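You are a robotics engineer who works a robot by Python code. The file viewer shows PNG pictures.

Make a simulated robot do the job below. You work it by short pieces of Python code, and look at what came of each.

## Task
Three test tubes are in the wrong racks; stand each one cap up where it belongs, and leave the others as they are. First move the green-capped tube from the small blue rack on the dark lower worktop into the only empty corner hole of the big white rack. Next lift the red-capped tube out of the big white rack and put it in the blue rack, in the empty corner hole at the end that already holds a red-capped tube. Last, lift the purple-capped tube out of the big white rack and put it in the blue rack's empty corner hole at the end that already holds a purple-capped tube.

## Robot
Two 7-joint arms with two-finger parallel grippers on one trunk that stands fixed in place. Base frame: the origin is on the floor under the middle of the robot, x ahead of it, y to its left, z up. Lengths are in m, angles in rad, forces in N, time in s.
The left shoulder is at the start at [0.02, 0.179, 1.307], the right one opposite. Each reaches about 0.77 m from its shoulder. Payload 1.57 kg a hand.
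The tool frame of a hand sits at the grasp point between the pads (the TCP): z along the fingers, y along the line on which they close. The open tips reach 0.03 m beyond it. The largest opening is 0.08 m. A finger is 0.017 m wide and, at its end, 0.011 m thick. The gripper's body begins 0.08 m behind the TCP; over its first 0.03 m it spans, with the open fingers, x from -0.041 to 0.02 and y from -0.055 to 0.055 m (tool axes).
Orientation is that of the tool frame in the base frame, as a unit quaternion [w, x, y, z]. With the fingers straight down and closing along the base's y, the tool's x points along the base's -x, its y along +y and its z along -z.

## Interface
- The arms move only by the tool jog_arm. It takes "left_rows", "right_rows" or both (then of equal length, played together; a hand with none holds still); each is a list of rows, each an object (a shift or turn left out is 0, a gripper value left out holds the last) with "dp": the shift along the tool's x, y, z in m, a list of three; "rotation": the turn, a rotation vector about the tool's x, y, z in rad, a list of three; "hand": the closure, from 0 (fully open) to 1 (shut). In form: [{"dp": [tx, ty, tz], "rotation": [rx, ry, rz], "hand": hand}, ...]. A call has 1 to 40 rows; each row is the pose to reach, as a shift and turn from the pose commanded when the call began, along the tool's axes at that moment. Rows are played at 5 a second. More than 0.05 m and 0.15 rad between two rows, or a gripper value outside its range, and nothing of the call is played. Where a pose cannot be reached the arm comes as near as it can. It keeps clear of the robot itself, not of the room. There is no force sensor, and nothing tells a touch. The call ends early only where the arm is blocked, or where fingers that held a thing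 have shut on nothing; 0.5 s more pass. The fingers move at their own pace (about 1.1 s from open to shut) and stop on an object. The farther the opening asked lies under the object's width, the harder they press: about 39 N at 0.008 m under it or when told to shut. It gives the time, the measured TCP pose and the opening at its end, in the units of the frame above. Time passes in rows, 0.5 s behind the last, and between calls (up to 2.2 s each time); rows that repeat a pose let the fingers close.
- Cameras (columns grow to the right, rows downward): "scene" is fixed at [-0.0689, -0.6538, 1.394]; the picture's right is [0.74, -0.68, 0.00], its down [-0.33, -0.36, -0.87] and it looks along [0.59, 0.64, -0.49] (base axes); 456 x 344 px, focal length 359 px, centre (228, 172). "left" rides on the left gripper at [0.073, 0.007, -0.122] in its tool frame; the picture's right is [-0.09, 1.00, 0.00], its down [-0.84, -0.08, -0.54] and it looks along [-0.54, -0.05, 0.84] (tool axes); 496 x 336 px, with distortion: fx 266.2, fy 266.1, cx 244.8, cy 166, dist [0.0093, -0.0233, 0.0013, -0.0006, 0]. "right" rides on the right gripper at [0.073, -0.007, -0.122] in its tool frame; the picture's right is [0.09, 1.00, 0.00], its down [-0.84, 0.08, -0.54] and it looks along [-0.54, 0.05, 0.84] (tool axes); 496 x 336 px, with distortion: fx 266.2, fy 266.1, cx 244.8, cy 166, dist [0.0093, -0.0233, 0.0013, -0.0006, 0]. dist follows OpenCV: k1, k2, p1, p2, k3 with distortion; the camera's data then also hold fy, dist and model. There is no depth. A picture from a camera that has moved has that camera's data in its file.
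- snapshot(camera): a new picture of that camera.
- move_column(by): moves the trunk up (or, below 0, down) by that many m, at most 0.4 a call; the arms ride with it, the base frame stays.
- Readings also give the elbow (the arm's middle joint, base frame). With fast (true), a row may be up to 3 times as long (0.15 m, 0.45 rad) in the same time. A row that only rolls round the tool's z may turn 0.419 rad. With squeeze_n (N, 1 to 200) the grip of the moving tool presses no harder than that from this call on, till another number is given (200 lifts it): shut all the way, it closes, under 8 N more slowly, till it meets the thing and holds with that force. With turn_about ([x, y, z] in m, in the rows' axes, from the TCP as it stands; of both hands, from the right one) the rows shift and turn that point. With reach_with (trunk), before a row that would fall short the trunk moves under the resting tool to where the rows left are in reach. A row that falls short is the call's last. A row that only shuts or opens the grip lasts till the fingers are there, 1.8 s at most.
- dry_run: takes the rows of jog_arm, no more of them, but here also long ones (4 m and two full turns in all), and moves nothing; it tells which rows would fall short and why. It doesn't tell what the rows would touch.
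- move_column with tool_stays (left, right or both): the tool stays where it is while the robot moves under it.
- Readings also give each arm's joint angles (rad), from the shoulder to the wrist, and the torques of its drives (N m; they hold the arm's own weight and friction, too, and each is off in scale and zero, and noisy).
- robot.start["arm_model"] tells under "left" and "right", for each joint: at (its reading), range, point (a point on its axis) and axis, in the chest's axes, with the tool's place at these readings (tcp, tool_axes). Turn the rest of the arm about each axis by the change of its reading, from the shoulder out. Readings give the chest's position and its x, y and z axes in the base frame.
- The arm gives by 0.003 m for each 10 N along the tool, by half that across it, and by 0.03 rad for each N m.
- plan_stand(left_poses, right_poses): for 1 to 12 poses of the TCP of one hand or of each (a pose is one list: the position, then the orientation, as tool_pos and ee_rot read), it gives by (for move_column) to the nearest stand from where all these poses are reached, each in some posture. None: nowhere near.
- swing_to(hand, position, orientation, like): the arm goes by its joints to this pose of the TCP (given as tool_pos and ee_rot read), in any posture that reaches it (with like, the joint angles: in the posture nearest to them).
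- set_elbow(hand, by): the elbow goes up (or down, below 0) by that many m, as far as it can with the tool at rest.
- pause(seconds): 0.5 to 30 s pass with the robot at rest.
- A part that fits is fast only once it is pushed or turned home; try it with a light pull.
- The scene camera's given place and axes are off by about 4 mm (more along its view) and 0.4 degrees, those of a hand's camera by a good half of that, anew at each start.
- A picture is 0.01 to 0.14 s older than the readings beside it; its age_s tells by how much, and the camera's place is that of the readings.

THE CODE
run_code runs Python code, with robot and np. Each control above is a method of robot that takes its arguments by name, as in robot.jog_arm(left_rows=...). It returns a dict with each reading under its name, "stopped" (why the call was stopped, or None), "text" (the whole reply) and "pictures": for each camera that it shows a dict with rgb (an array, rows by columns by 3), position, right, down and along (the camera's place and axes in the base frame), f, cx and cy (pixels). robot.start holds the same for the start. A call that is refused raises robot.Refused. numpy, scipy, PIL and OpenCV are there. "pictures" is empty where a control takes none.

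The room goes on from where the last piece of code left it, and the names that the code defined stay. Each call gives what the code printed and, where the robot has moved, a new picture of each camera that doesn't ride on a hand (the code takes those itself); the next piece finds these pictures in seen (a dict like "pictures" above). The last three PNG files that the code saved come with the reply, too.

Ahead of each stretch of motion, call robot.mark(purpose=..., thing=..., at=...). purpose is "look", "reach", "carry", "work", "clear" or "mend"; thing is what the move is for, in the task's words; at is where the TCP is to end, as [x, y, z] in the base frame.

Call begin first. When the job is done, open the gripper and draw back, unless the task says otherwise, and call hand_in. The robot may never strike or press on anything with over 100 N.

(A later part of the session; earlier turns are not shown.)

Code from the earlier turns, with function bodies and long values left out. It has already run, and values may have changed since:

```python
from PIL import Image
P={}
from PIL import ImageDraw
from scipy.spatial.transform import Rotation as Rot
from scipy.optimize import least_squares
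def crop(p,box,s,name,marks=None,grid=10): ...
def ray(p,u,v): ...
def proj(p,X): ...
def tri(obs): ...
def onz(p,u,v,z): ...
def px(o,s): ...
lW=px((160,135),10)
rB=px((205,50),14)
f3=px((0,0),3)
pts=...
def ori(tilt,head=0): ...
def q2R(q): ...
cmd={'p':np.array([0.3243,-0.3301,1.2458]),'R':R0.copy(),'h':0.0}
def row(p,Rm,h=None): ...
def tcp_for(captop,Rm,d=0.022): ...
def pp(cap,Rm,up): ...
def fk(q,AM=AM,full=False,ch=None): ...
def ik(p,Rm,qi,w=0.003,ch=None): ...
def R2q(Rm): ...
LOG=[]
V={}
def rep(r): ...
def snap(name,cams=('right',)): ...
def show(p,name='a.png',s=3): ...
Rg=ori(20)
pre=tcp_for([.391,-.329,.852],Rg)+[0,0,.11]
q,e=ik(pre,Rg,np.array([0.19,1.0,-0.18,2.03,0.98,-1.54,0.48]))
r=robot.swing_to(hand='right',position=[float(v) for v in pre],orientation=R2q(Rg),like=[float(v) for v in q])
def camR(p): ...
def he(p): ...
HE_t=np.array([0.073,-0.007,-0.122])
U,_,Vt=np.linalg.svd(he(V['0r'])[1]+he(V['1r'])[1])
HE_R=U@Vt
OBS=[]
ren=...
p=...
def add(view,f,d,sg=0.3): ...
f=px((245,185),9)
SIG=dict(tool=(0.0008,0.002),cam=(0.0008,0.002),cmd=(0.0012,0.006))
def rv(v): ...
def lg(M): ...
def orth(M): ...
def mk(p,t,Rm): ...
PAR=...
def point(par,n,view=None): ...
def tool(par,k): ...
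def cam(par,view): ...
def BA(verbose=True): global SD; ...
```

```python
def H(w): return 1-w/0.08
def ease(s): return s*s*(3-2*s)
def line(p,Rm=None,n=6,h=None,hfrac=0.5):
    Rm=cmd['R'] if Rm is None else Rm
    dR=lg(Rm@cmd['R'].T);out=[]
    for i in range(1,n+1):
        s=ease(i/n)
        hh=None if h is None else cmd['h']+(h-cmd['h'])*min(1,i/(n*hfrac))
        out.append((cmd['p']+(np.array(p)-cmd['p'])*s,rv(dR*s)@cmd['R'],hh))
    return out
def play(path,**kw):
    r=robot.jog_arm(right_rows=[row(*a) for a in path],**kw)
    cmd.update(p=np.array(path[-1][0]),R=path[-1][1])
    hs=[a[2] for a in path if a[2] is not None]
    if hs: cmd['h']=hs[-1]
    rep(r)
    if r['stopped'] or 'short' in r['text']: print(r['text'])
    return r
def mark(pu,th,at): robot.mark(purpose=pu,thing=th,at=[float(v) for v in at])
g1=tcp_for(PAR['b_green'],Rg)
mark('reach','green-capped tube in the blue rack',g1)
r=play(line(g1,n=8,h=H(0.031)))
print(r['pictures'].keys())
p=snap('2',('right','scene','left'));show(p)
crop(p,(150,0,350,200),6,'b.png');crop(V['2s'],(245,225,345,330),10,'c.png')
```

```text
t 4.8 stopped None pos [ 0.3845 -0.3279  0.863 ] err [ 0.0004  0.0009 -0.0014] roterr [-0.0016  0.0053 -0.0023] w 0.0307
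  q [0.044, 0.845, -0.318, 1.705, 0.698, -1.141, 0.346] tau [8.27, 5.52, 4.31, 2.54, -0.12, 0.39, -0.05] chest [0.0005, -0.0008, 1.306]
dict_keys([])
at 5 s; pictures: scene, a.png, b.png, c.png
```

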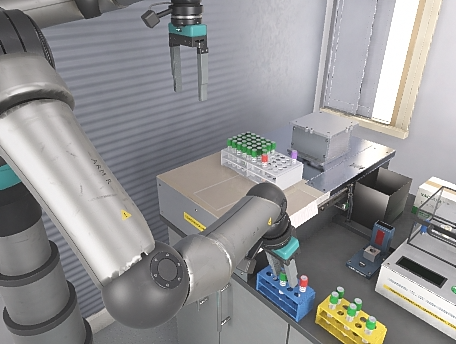

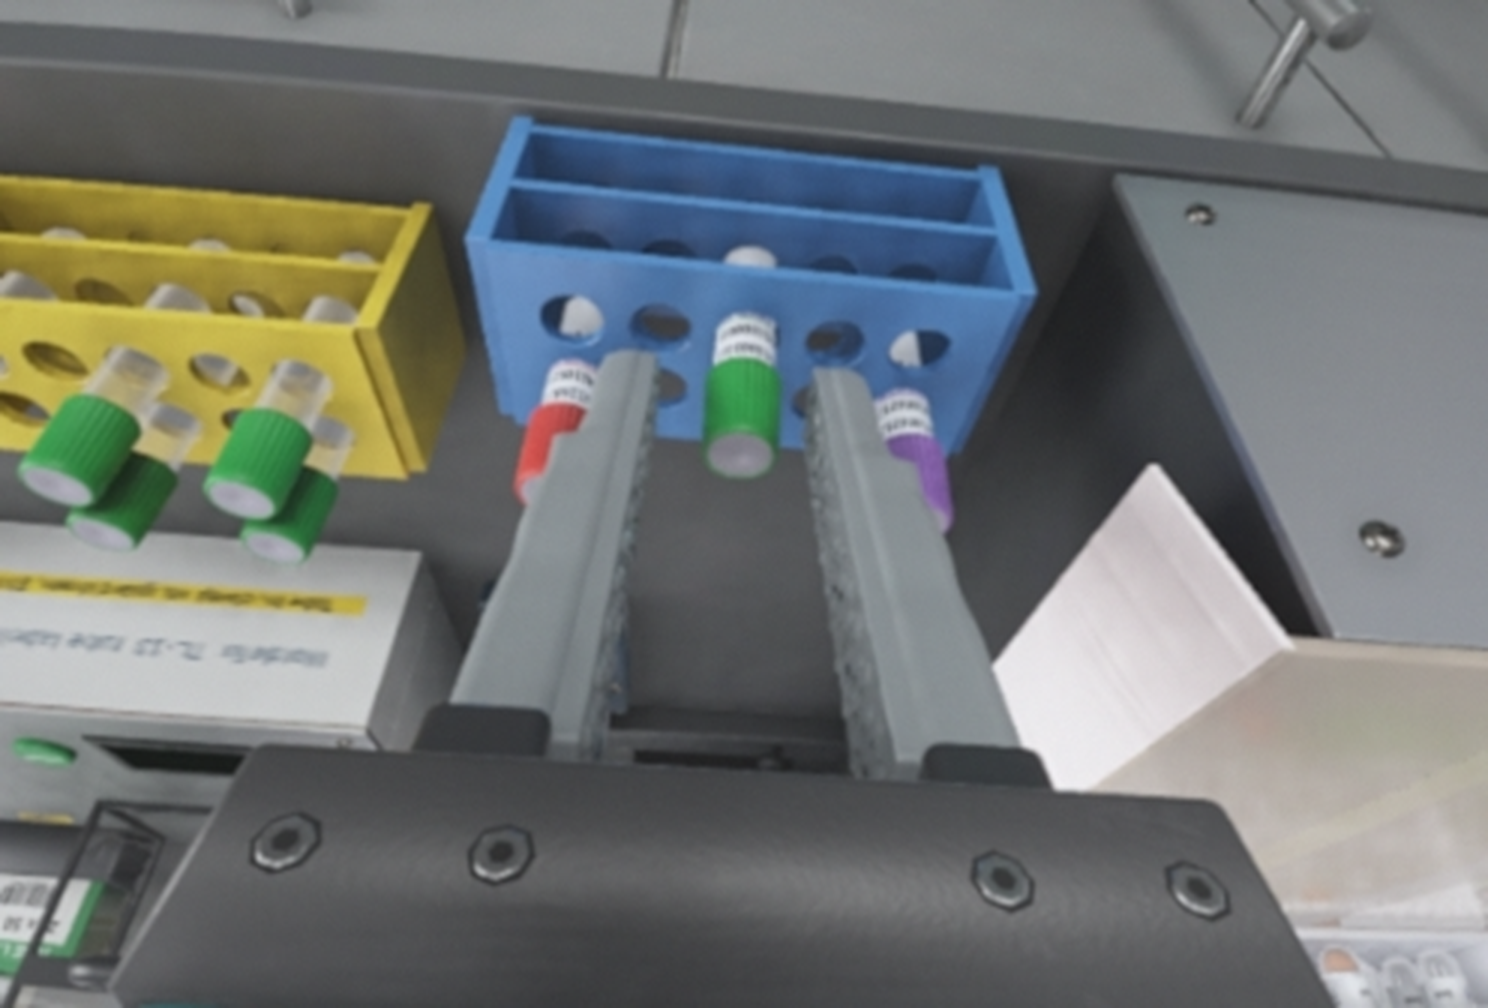

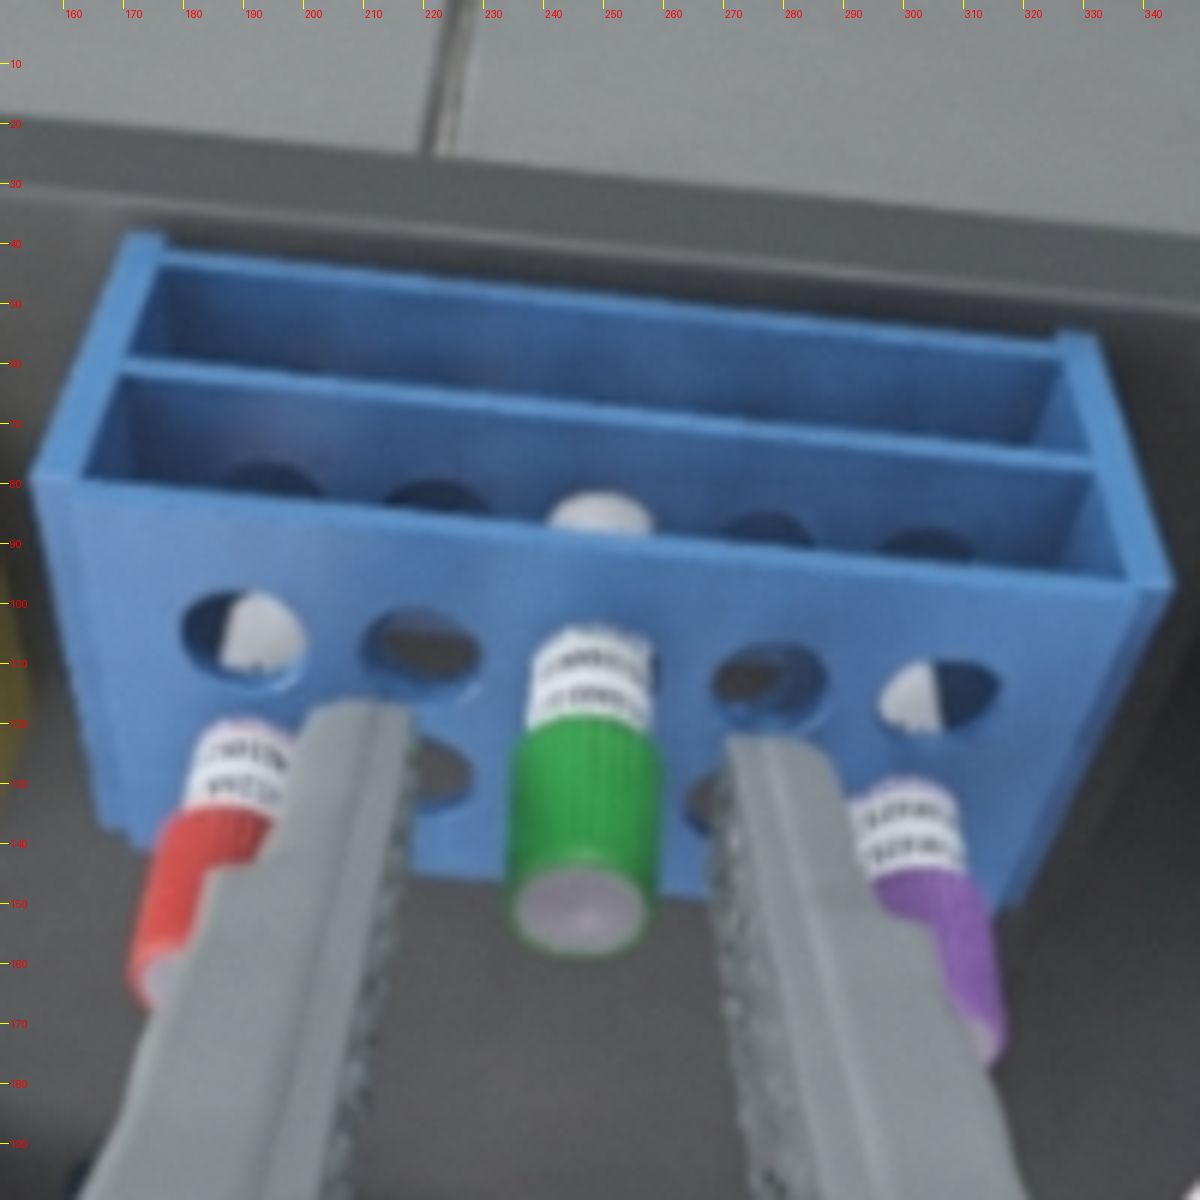

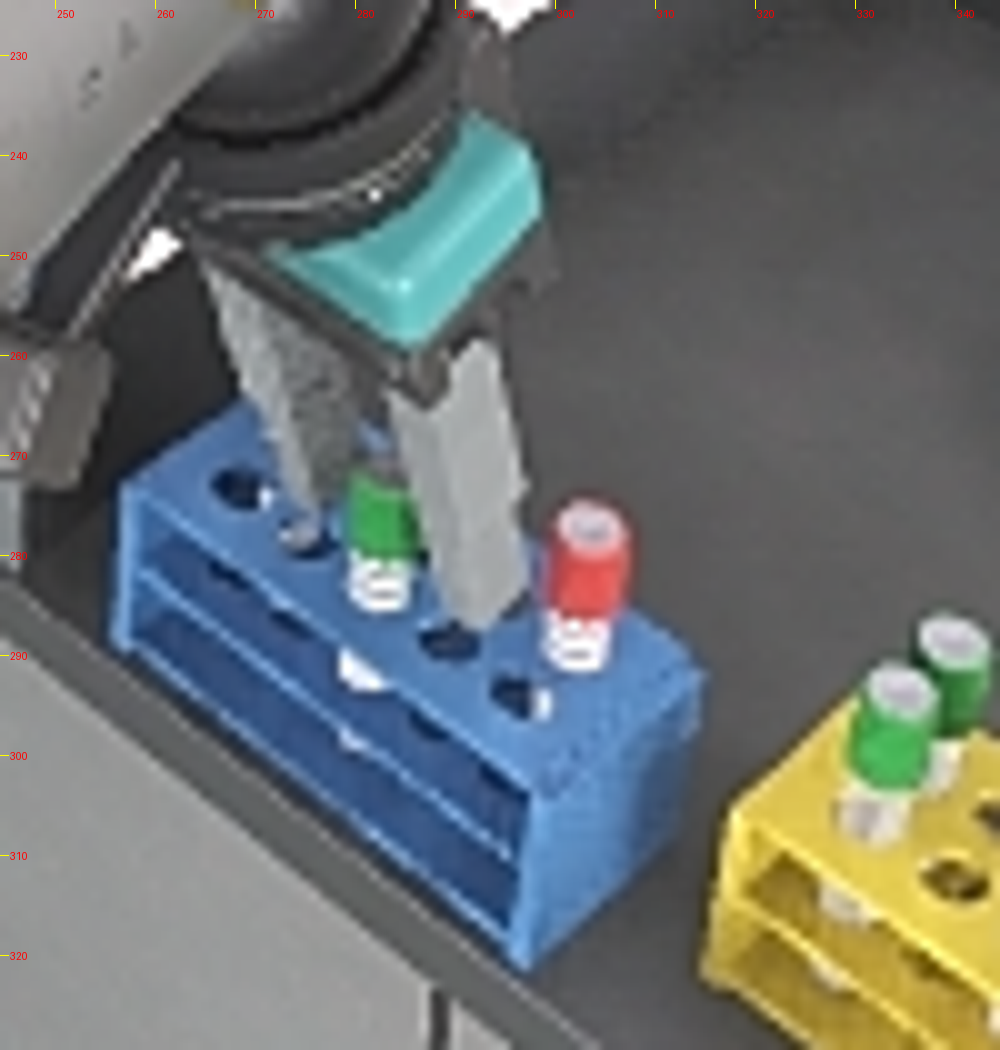

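```python
f=px((150,0),6)
add('2r',f,{'B00':(244,641),'B01':(422,657),'B03':(770,688),'B04':(939,703),'b_green':(582,908)},0.35)
add('2r',f,{'Ftip+-':(412,706),'Ftip++':(727,735),'b_base_nr':(129,232),'b_base_nl':(1097,334)},0.7)
add('2r',f3,{'paper':(1154,463),'unit_nr':(1292,640)},1.0)
BA()
for k in ['her','B','W','T2','b_green','b_red','b_purple','paper','unit_nr','b_base_nr']: print(k,PAR[k],SD[k])
t,Rm=tool(PAR,'2');print('tool-cmd',t-cmd['p'],'cap in tool',Rm.T@(PAR['b_green']-t))
def circ(c,r,n=40,ax=None):
    a=np.linspace(0,2*np.pi,n);e1,e2=np.array([1.,0,0]),np.array([0,1.,0])
    if ax is not None:
        e1=np.cross(e2,ax);e1/=np.linalg.norm(e1);e2=np.cross(ax,e1)
    return np.array(c)+r*(np.outer(np.cos(a),e1)+np.outer(np.sin(a),e2))
def over(c,box,s,name,curves):
    crop(c,box,s,name);im=Image.open(name);d=ImageDraw.Draw(im)
    for cv in curves:
        uv=(proj(c,cv)-box[:2]+.5)*s;d.line([tuple(a) for a in uv],fill=(255,60,0),width=1)
    im.save(name)
c=cam(PAR,'2r')
over(c,(165,70,325,170),9,'a.png',[circ(point(PAR,f'B{i}{j}'),.007) for i in range(2) for j in range(5)]+[circ(PAR['b_green']-[0,0,z],r_) for z,r_ in[(0,.0065),(.002,.0078),(.02,.008)]])
```

```text
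cost 32.75377669551184 n 317 120
  out ('0s', 'unit_nr', array([0.63, 1.65]), 0.8)
her [-0.001   0.0004  0.0012 -0.0024 -0.0019 -0.0018] [0.0005 0.0002 0.0008 0.0013 0.0022 0.0022]
B [ 0.3923 -0.3653  0.8188 -0.0045  0.0184  0.0191] [0.0009 0.0005 0.0011 0.0037 0.0002 0.0001]
W [0.5673 0.026  0.9483 0.0027 0.0184 0.0188] [0.0019 0.0021 0.0017 0.0068 0.0002 0.0002]
T2 [ 0.0002 -0.0019  0.0004  0.0006  0.0001 -0.0008] [0.0005 0.0004 0.0005 0.0013 0.0013 0.0013]
b_green [ 0.3921 -0.3279  0.8532] [0.0009 0.0005 0.001 ]
b_red [ 0.4092 -0.3651  0.8541] [0.0009 0.0005 0.0011]
b_purple [ 0.4097 -0.2889  0.8537] [0.0009 0.0006 0.0011]
paper [ 0.3741 -0.2587  0.8632] [0.0012 0.001  0.0016]
unit_nr [ 0.3754 -0.2461  0.8951] [0.0009 0.0008 0.001 ]
b_base_nr [ 0.3756 -0.3853  0.7679] [0.0015 0.0009 0.0025]
tool-cmd [ 0.0006 -0.001  -0.001 ] cap in tool [-0.0036  0.002   0.0121]
at 5 s; pictures: a.png
```

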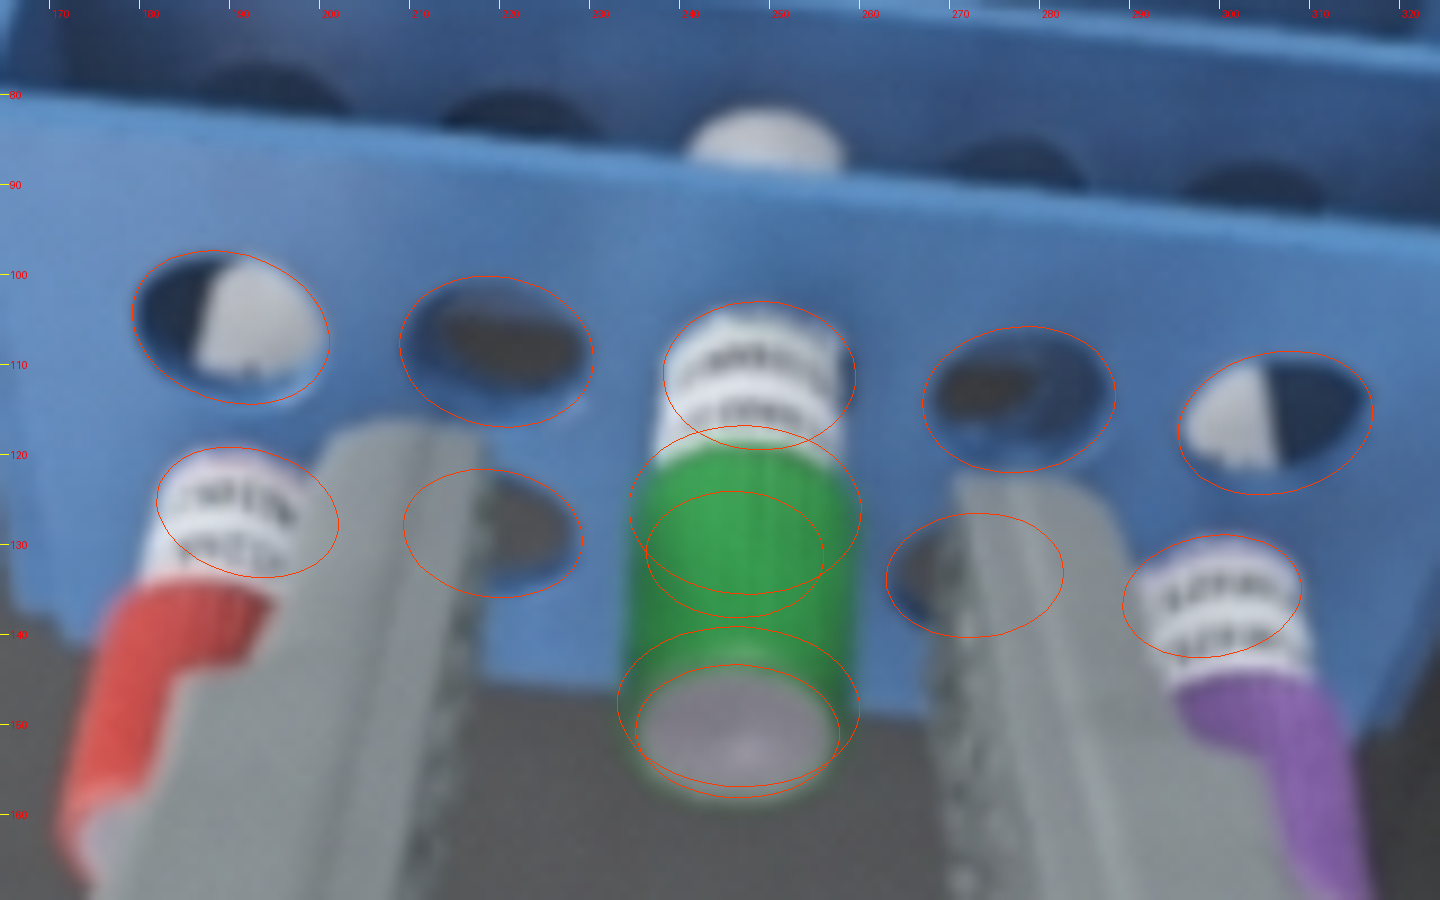

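```python
g1=cmd['p']+[0,.0018,0]
mark('reach','green-capped tube in the blue rack',g1)
r=play([(g1,Rg,H(.024)),(g1,Rg,1.0)],squeeze_n=18)
p=snap('3',('right','scene'))
crop(p,(165,70,325,170),9,'a.png');crop(V['3s'],(245,225,345,330),10,'c.png')
```

```text
t 6.2 stopped None pos [ 0.3847 -0.3271  0.8652] err [ 0.0006 -0.0001  0.0008] roterr [ 0.0003  0.0033 -0.002 ] w 0.0149
  q [0.042, 0.843, -0.319, 1.716, 0.691, -1.147, 0.354] tau [8.78, 5.65, 4.12, 2.67, -0.08, 0.3, -0.05] chest [0.0005, -0.0007, 1.306]
at 6 s; pictures: scene, a.png, c.png
```

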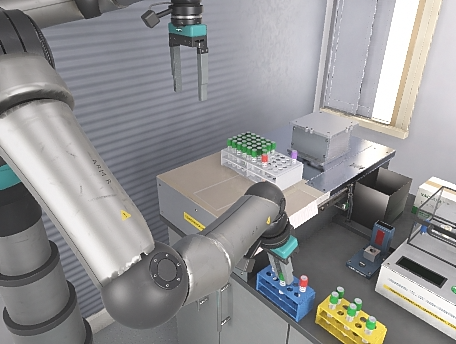

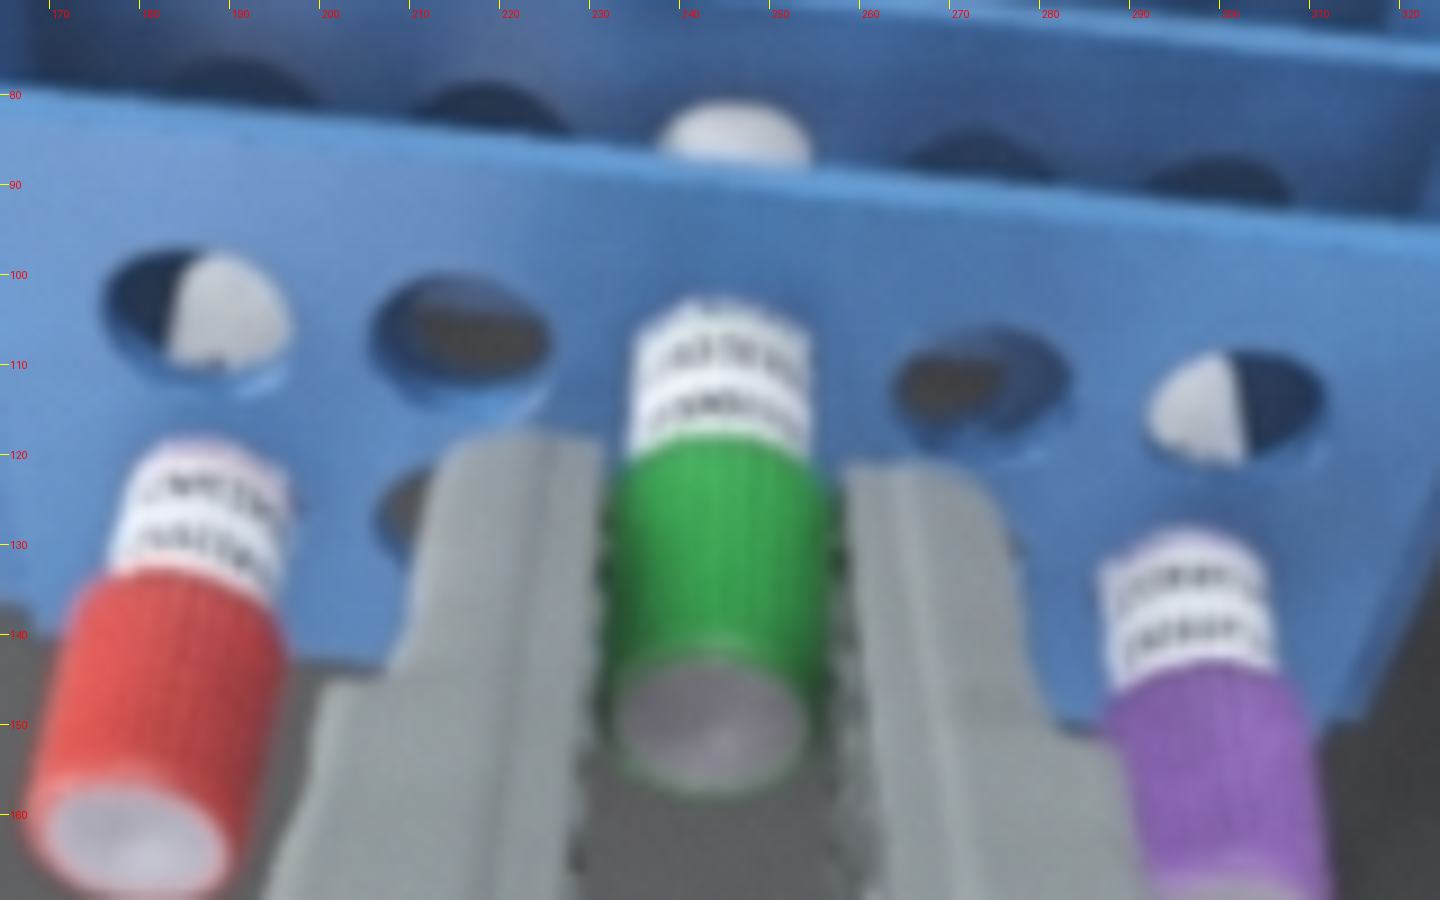

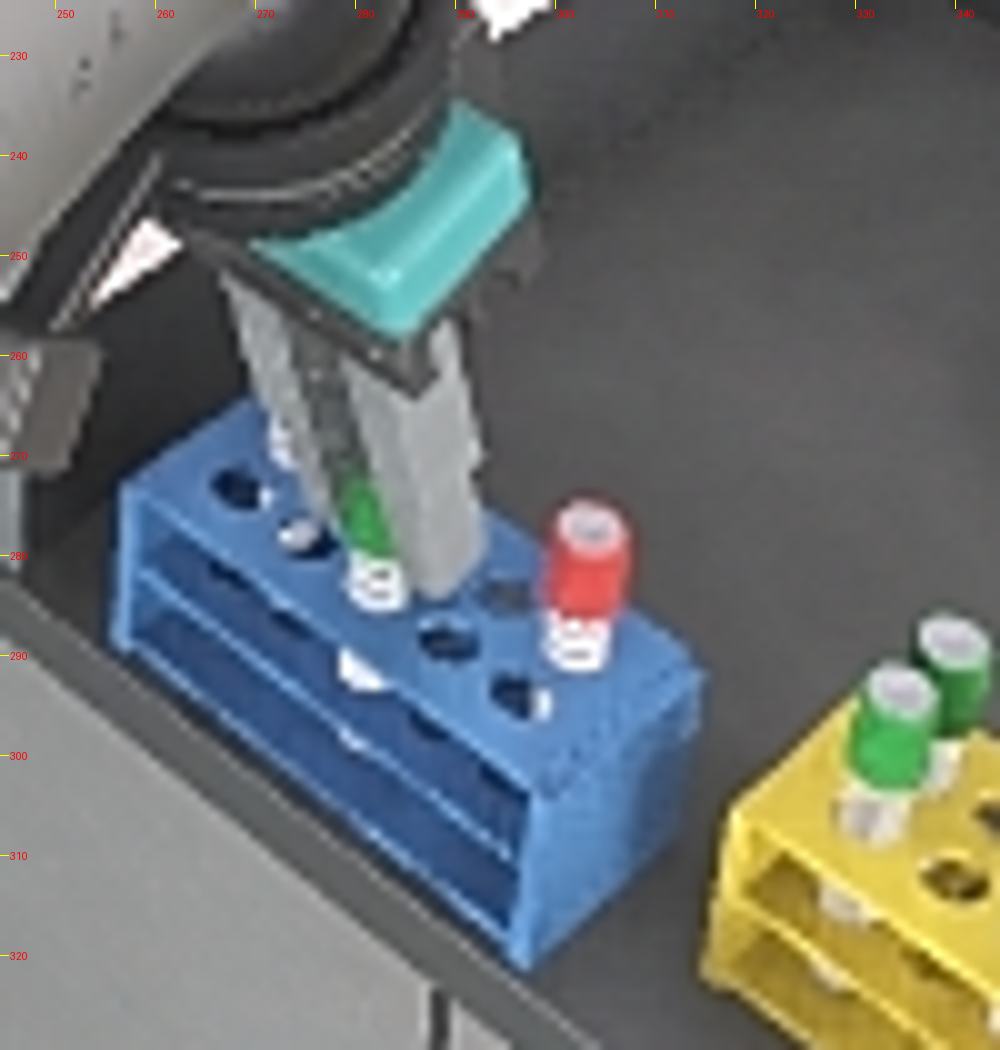

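```python
def route(wps,Rm=None,rad=0.06,slow0=0.0,slow1=0.0,vs=0.07,vmax=0.22,acc=0.35,rspan=(0.15,0.85),h=None,hspan=(0.2,0.6)):
    W=[cmd['p']]+[np.array(w,float) for w in wps];Q=[W[0]]
    for i in range(1,len(W)-1):
        a,b=W[i-1]-W[i],W[i+1]-W[i];la,lb=np.linalg.norm(a),np.linalg.norm(b)
        ra=min(rad,(la-slow0) if i==1 else la/2);rb=min(rad,(lb-slow1) if i==len(W)-2 else lb/2)
        A,B=W[i]+a/la*ra,W[i]+b/lb*rb
        Q+=[(1-s)**2*A+2*s*(1-s)*W[i]+s*s*B for s in np.linspace(0,1,20)]
    Q=np.array(Q+[W[-1]]);s=np.r_[0,np.cumsum(np.linalg.norm(np.diff(Q,axis=0),axis=1))];Lt=s[-1]
    g=np.linspace(0,Lt,800);m=(g[1:]+g[:-1])/2
    v=np.minimum.reduce([np.full_like(m,vmax),np.sqrt(2*acc*m),np.sqrt(2*acc*(Lt-m)),np.sqrt(vs**2+2*acc*np.maximum(0,m-slow0)),np.sqrt(vs**2+2*acc*np.maximum(0,Lt-slow1-m))])
    t=np.r_[0,np.cumsum(np.diff(g)/v)];n=int(np.ceil(t[-1]/.2))
    Rm=cmd['R'] if Rm is None else Rm;dR=lg(Rm@cmd['R'].T);out=[]
    for i in range(1,n+1):
        si=np.interp(t[-1]*i/n,t,g);u=si/Lt
        k=np.clip((u-rspan[0])/(rspan[1]-rspan[0]),0,1);k=0.5*k+0.5*ease(k)
        hh=None if h is None else cmd['h']+(h-cmd['h'])*np.clip((u-hspan[0])/(hspan[1]-hspan[0]),0,1)
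        out.append((np.array([np.interp(si,s,Q[:,j]) for j in range(3)]),rv(dR*k)@cmd['R'],hh))
    return out
def dry(path): 
    t=robot.dry_run(right_rows=[row(*a) for a in path])['text'];print(t);return 'fall short' not in t
f=px((165,70),9)
add('3r',f,{'B00':(200,322),'B01':(463,348),'B03':(983,394),'B04':(1236,418)},0.35)
BA();t,Rm=tool(PAR,'3');print('tool-cmd',t-cmd['p'],'hole in tool',Rm.T@(point(PAR,'B02')-t))
off_g=point(PAR,'B02')-cmd['p'];print(off_g)
seat=point(PAR,'W09')-off_g;hov=seat+[0,0,.063];print(seat)
path=route([cmd['p']+[0,0,.185],hov+[0,0,.03],hov],slow0=.055,rad=.08)
print(np.array([a[0] for a in path]))
if dry(path):
    mark('carry','green-capped tube to the empty corner hole of the white rack',seat)
    r=play(path)
    p=snap('4',('right','scene','left'));show(p)
    crop(V['4s'],(220,100,330,200),10,'b.png');crop(V['4l'],(130,135,305,260),8,'c.png')
```

```text
cost 34.527777220327565 n 343 126
  out ('0s', 'unit_nr', array([0.62, 1.65]), 0.8)
tool-cmd [ 0.0001 -0.0002  0.0002] hole in tool [0.0075 0.0002 0.0459]
[ 0.0085 -0.     -0.0455]
[ 0.5593 -0.1433  0.9939]
[[ 0.3841 -0.327   0.8717]
 [ 0.3841 -0.327   0.8848]
 [ 0.3841 -0.327   0.8979]
 [ 0.3841 -0.327   0.9111]
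 [ 0.3841 -0.327   0.925 ]
 [ 0.3841 -0.327   0.9488]
 [ 0.3847 -0.3264  0.9849]
 [ 0.3934 -0.3172  1.0238]
 [ 0.4145 -0.2951  1.0507]
 [ 0.4418 -0.2665  1.0617]
 [ 0.47   -0.2369  1.0678]
 [ 0.4982 -0.2074  1.0738]
 [ 0.5262 -0.178   1.0783]
 [ 0.548  -0.1551  1.0755]
 [ 0.5584 -0.1443  1.064 ]
 [ 0.5593 -0.1433  1.0569]]
every row is in reach
t 9.8 stopped None pos [ 0.5603 -0.1424  1.0556] err [ 0.001   0.0009 -0.0013] roterr [-0.0016 -0.0026 -0.0023] w 0.0149
  q [0.965, 0.353, -0.677, 1.351, 0.621, -1.67, 0.527] tau [19.48, 0.33, 3.47, 2.26, -0.18, 0.37, -0.15] chest [0.0005, -0.0007, 1.306]
at 10 s; pictures: scene, a.png, b.png, c.png
```

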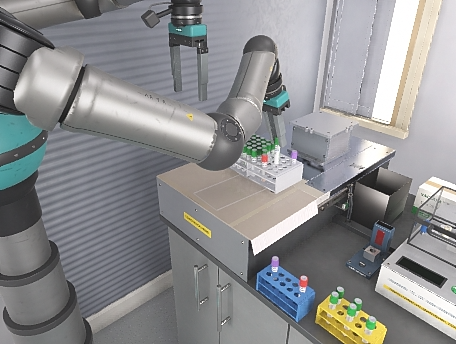

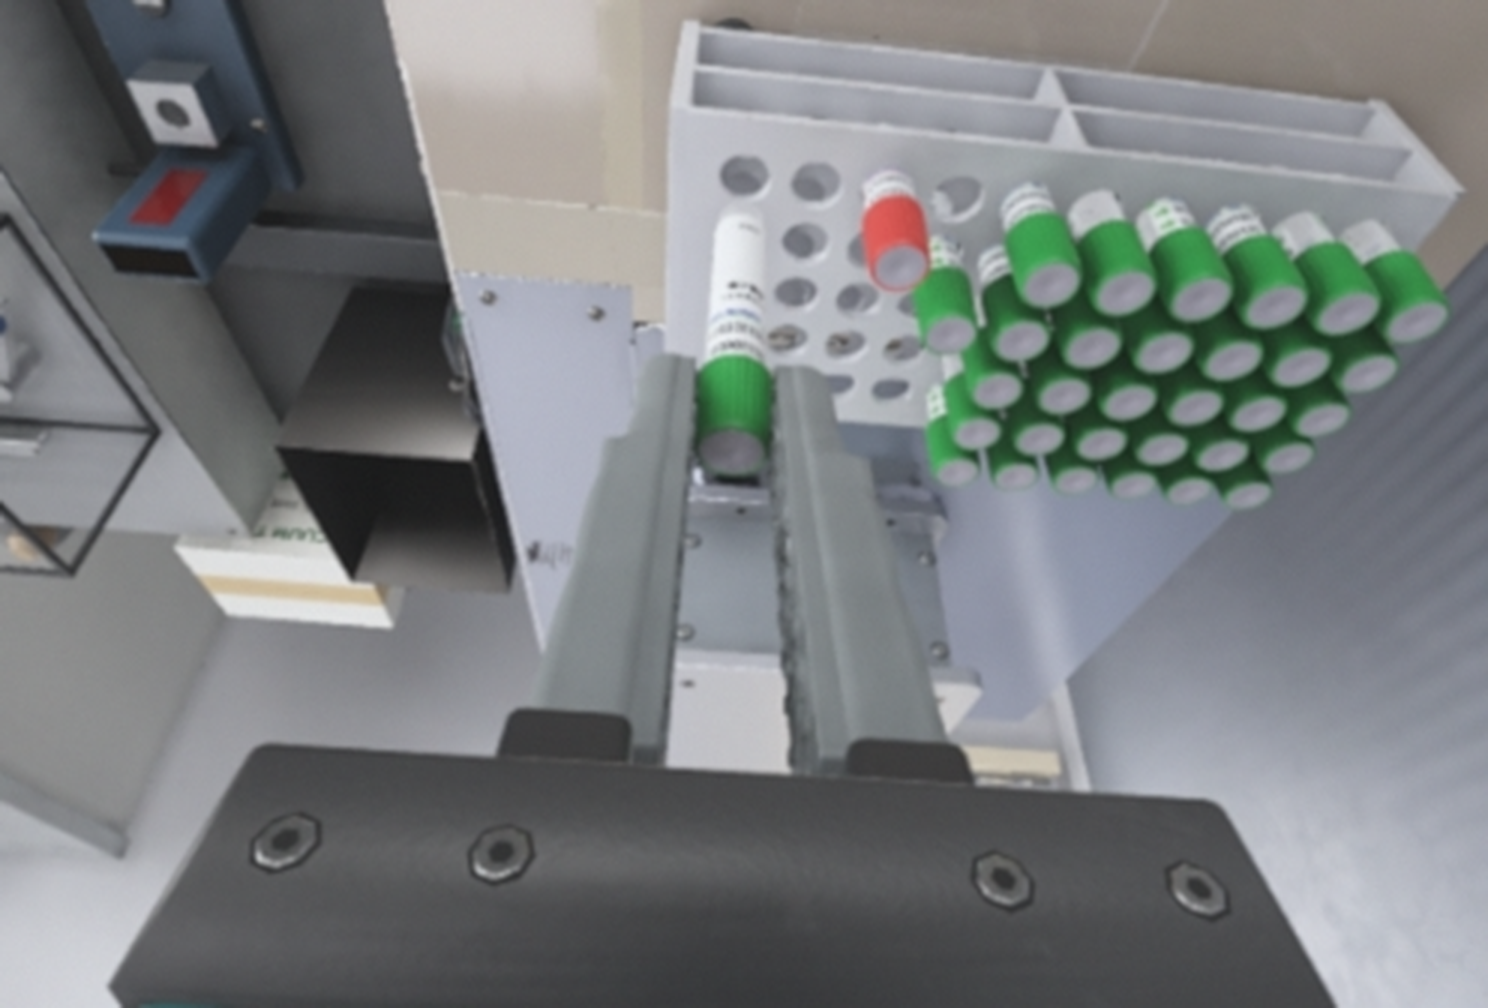

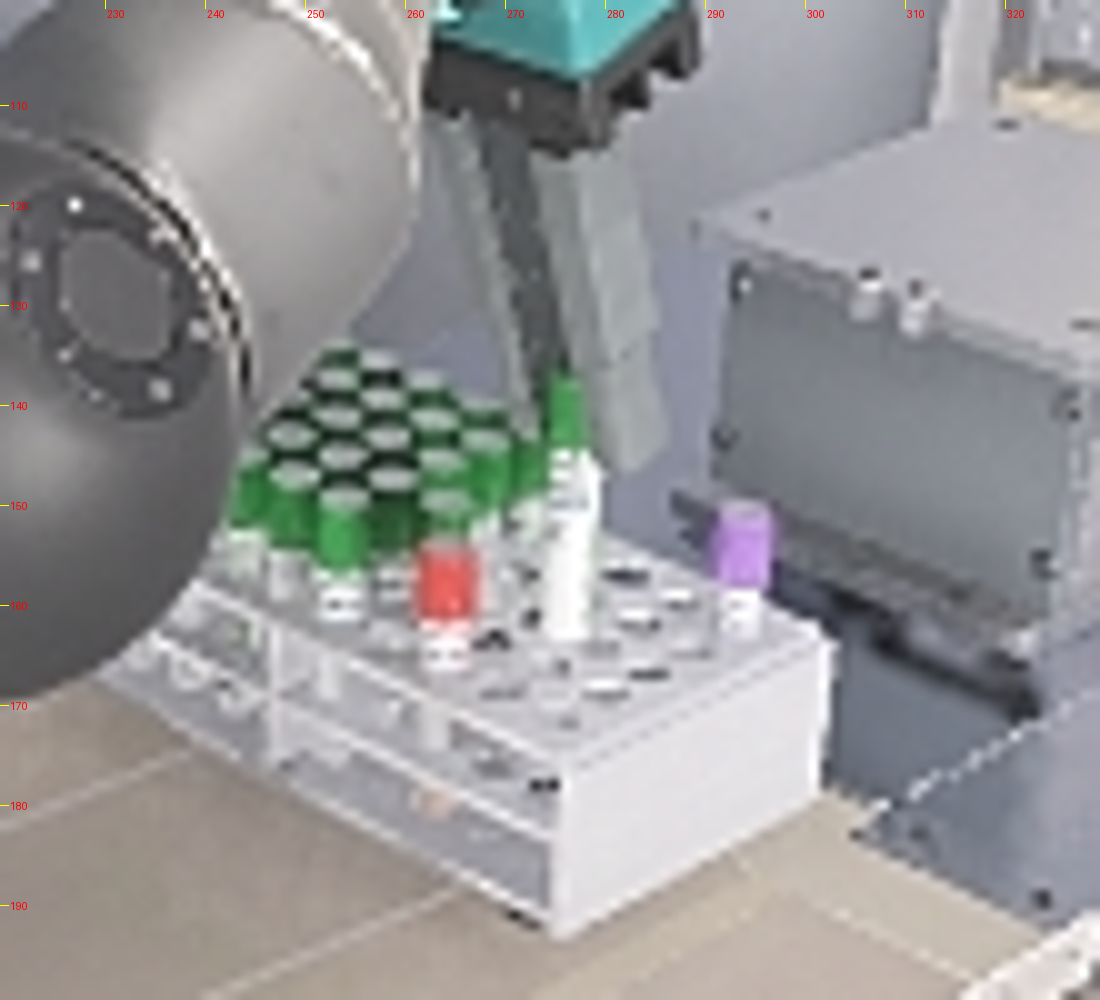

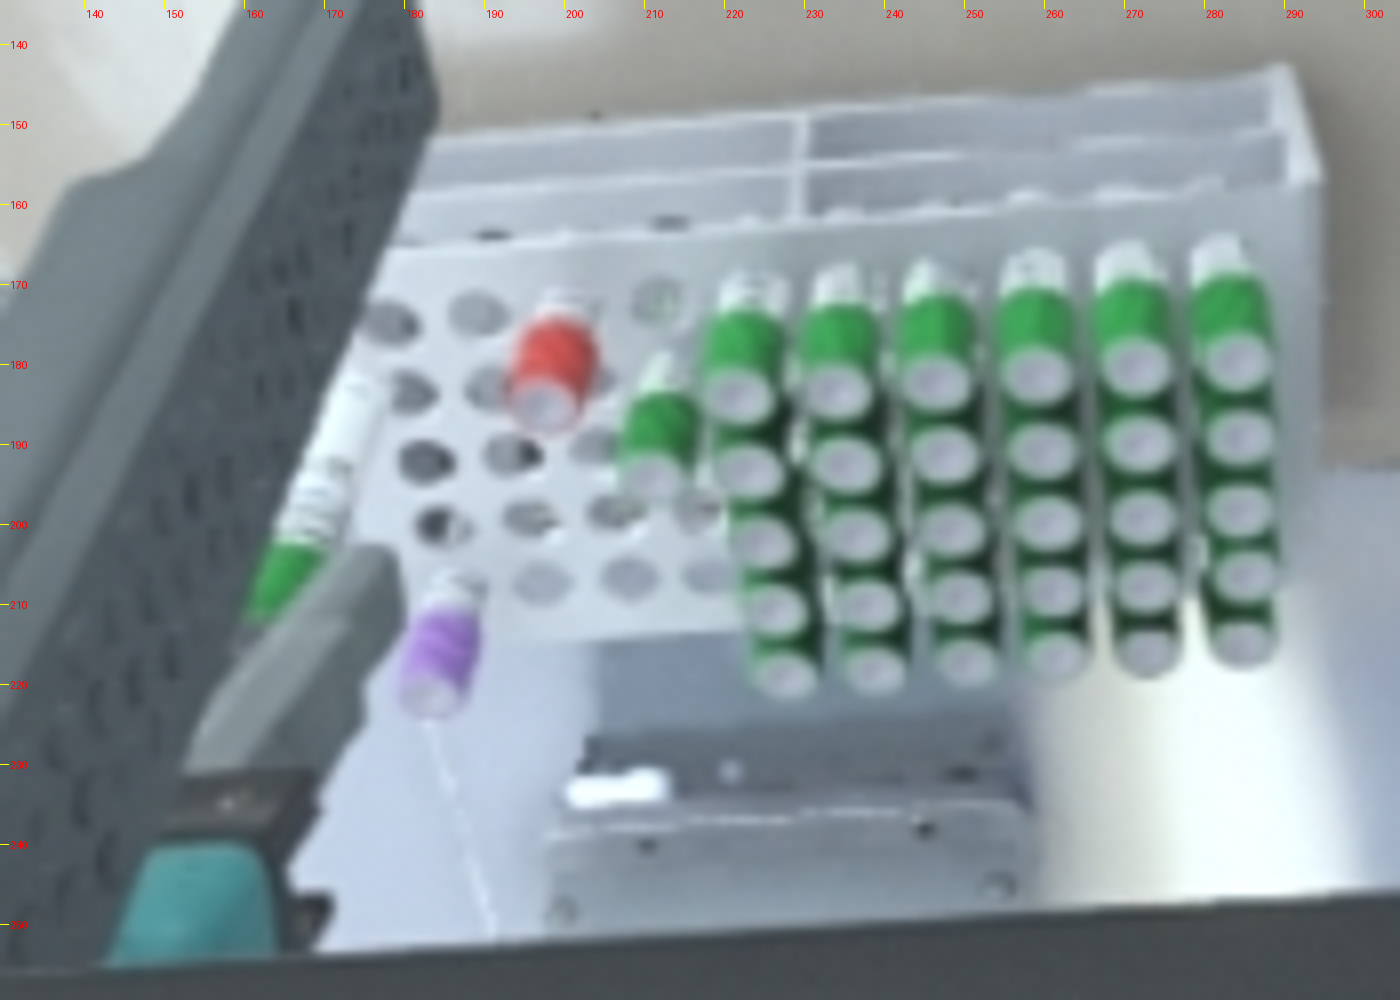

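```python
def enh(p,lo,hi):
    q=dict(p);q['rgb']=np.clip((p['rgb'].astype(float)-lo)*255/(hi-lo),0,255).astype(np.uint8);return q
crop(enh(V['4r'],60,245),(220,40,370,165),9,'a.png')
crop(V['4r'],(320,60,490,180),8,'b.png')
crop(enh(V['3r'],60,245),(220,40,370,165),9,'c.png')
```

```text
at 10 s; pictures: a.png, b.png, c.png
```

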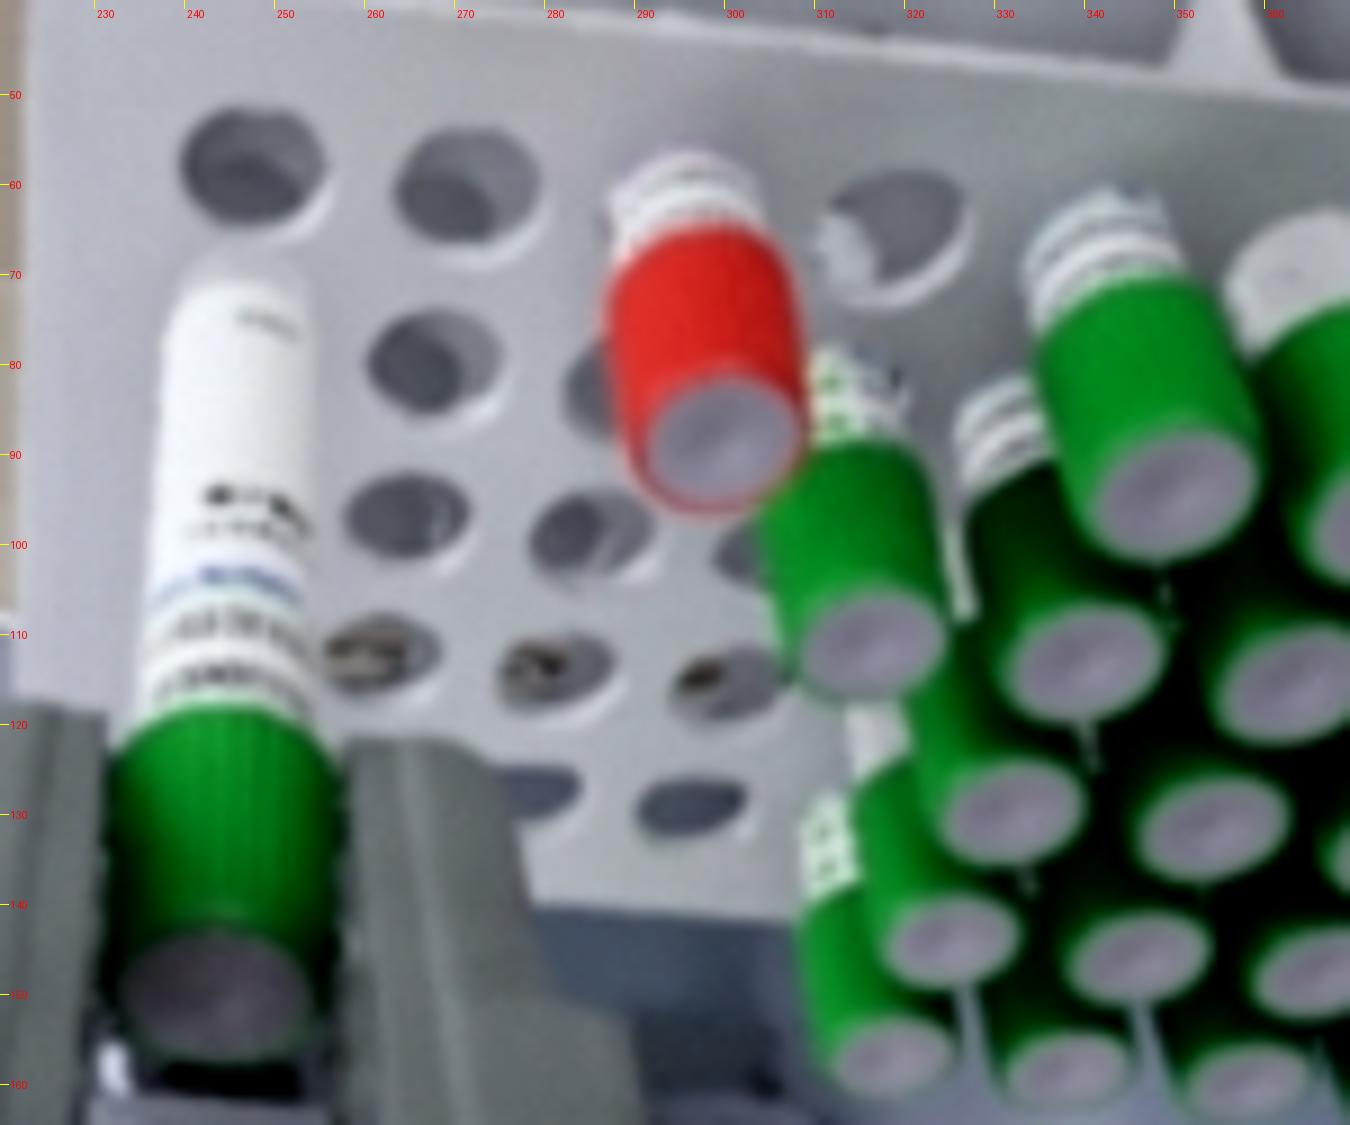

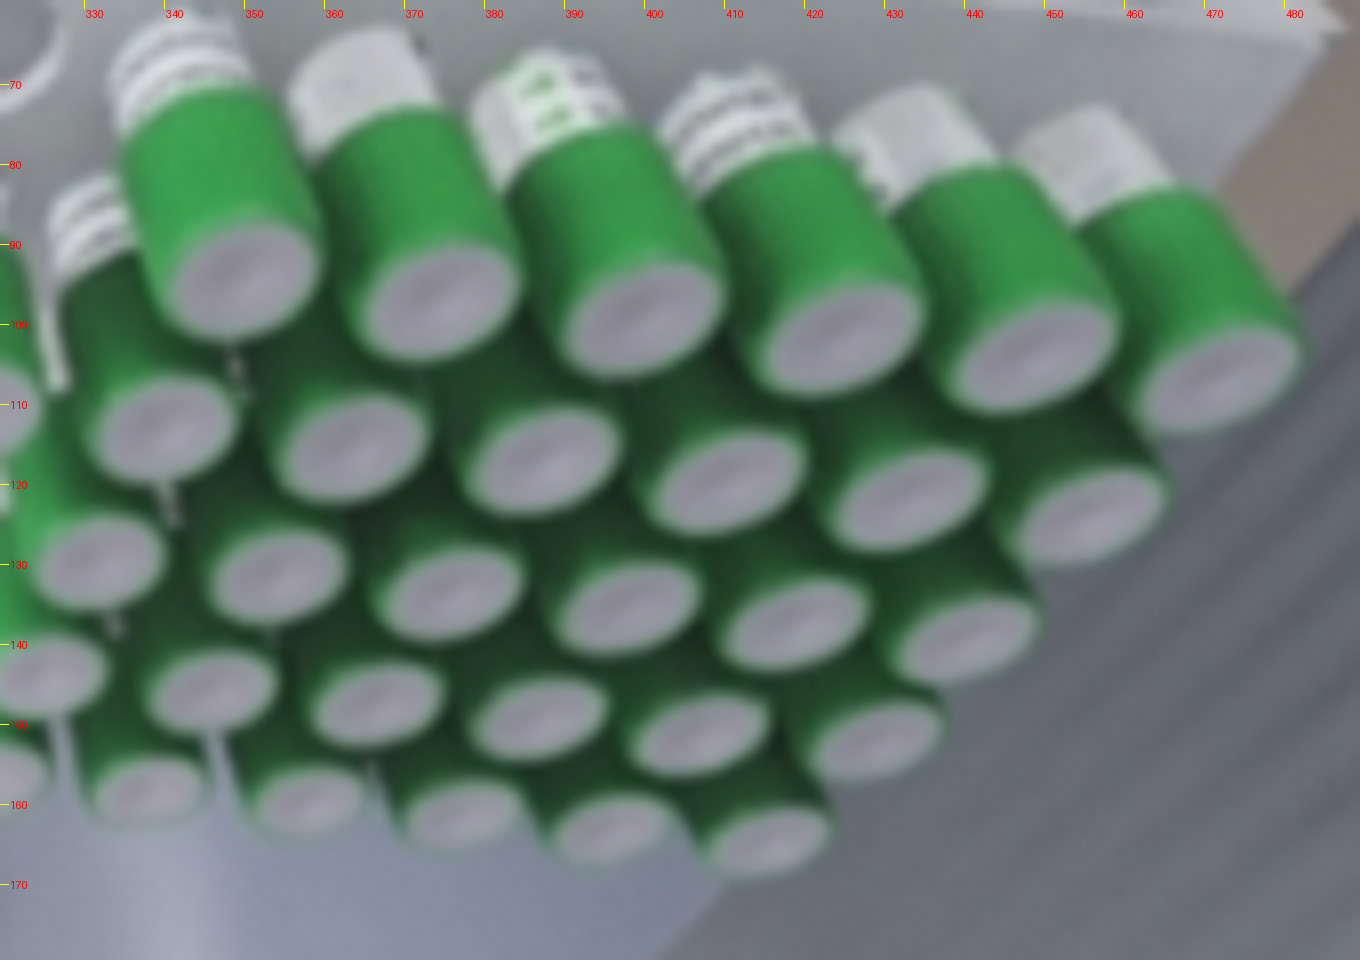

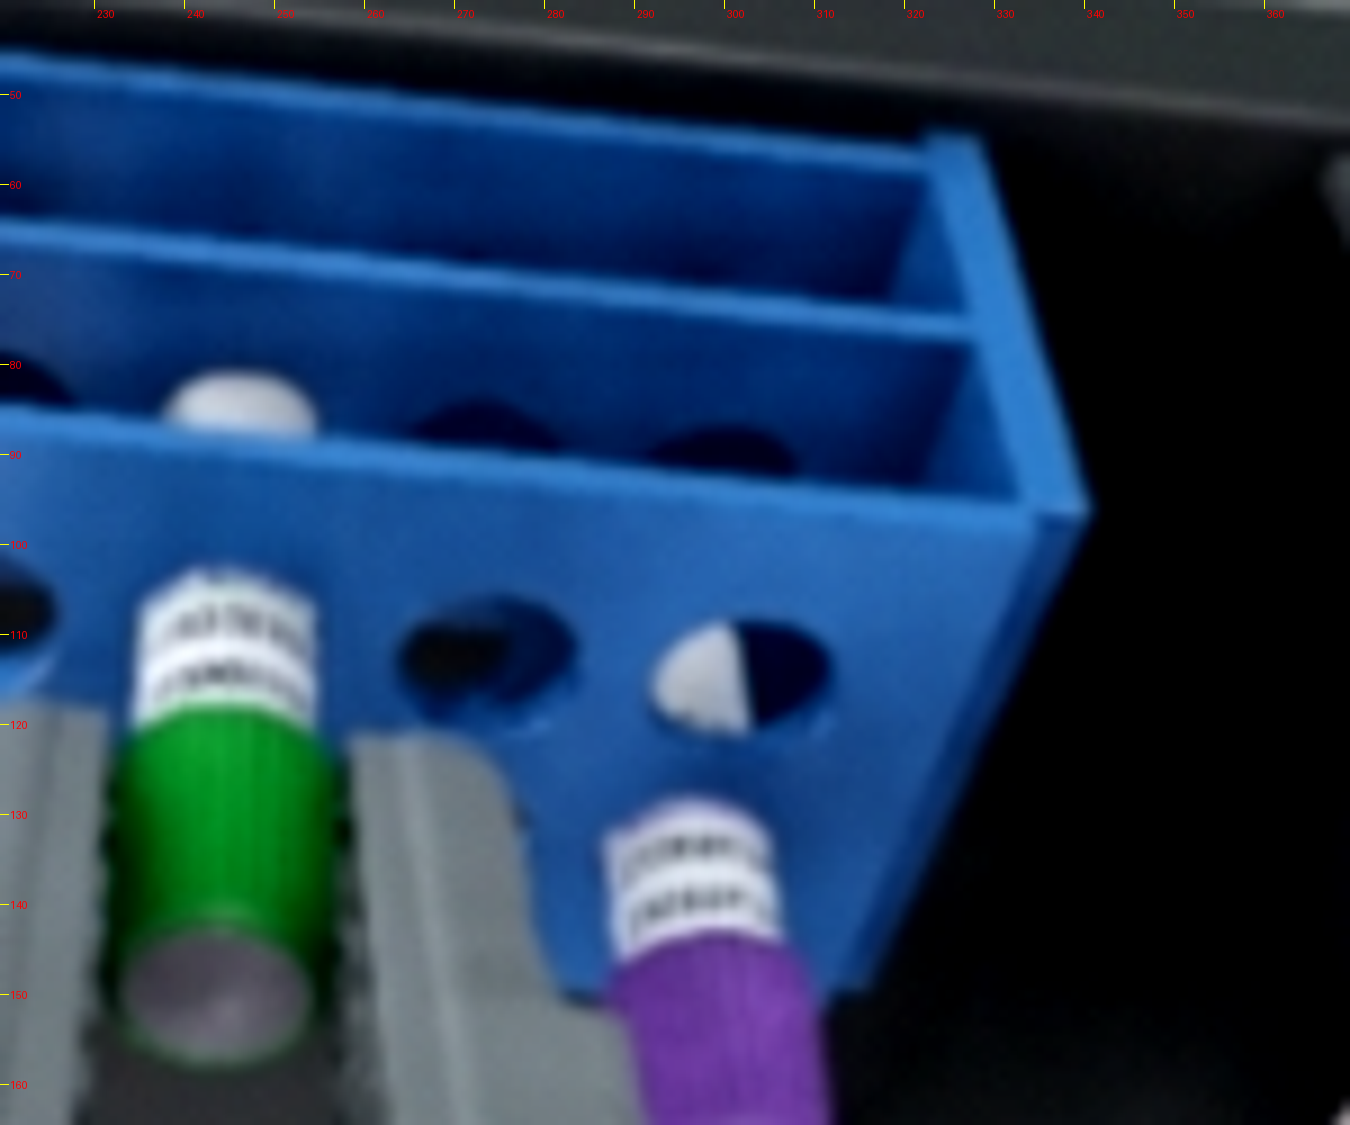

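```python
f=px((220,40),9)
add('4r',f,{'W09':(257,173),'W08':(470,196),'W06':(895,238),'W18':(436,367),'W28':(410,522),'W27':(594,540),'W38':(385,660),'W37':(559,678),'W46':(695,813),'w_red':(724,440),'w_g05':(1172,494),'w_g45':(892,1057)})
f=px((320,60),8)
add('4r',f,{'w_g03':(643,320),'w_g02':(840,339),'w_g01':(1032,358),'w_g00':(1218,378),'w_g40':(768,841)})
add('4r',f3,{'w_base_nl':(1386,101),'w_top_nl':(1466,190),'sc_h':(172,112)},.8)
# dark-part bias of the white holes in far views
for i,o in enumerate(OBS):
    if o[0] in('0l','0r') and o[1][0]=='W': OBS[i]=(o[0],o[1],o[2],o[3]+.35,.45)
BA()
for k in ['her','B','W','T4','w_red','w_purple']: print(k,PAR[k],SD[k])
t3,R3=tool(PAR,'3');t4,R4=tool(PAR,'4')
top3=onz(cam(PAR,'3r'),*px((220,40),9)(216,995),PAR['b_green'][2]);h3=point(PAR,'B02');print('top3-h3',top3-h3)
tr=lambda X:t4+R4@R3.T@(X-t3)
top,mid,bot=tr(top3),tr(h3),tr(h3-[0,0,.046])
hole=point(PAR,'W09');print('tool-cmd',t4-cmd['p'],lg(R4@Rg.T),lg(R3@Rg.T));print(top-hole,mid-hole,bot-hole)
cv=[circ(hole,.0069),circ(top,.0063),circ(mid,.0062),circ(tr(h3-[0,0,.04]),.006),np.array([top,bot])]
over(enh(cam(PAR,'4r'),60,245),(215,40,285,165),9,'a.png',cv)
over(cam(PAR,'4s'),(255,125,300,180),20,'b.png',cv)
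over(cam(PAR,'4l'),(150,160,200,220),18,'c.png',cv)
```

```text
cost 41.06380563475749 n 401 132
  out ('0s', 'unit_nr', array([0.59, 1.61]), 0.8)
her [-0.0009  0.0004  0.0012 -0.0023 -0.0026 -0.0022] [0.0005 0.0002 0.0008 0.0013 0.002  0.0018]
B [ 0.3927 -0.3652  0.8186 -0.0037  0.0184  0.0191] [0.0008 0.0004 0.0009 0.0032 0.0002 0.0001]
W [ 0.5689  0.0295  0.9488 -0.0018  0.0183  0.0191] [0.0012 0.0013 0.0013 0.0037 0.0001 0.0001]
T4 [-0.0001 -0.0007  0.     -0.0006  0.0005 -0.0004] [0.0005 0.0005 0.0004 0.0012 0.0013 0.0012]
w_red [ 0.567  -0.1043  0.9833] [0.0011 0.0006 0.0012]
w_purple [ 0.6412 -0.1421  0.9831] [0.0012 0.0007 0.0011]
top3-h3 [-0.0002  0.0001  0.0344]
tool-cmd [ 0.0009  0.0001 -0.0012] [-0.0022 -0.0021 -0.0027] [-0.0006  0.004  -0.0014]
[ 0.0001 -0.0002  0.0953] [ 0.0005 -0.0004  0.0609] [ 0.0008 -0.0005  0.0149]
at 10 s; pictures: a.png, b.png, c.png
```

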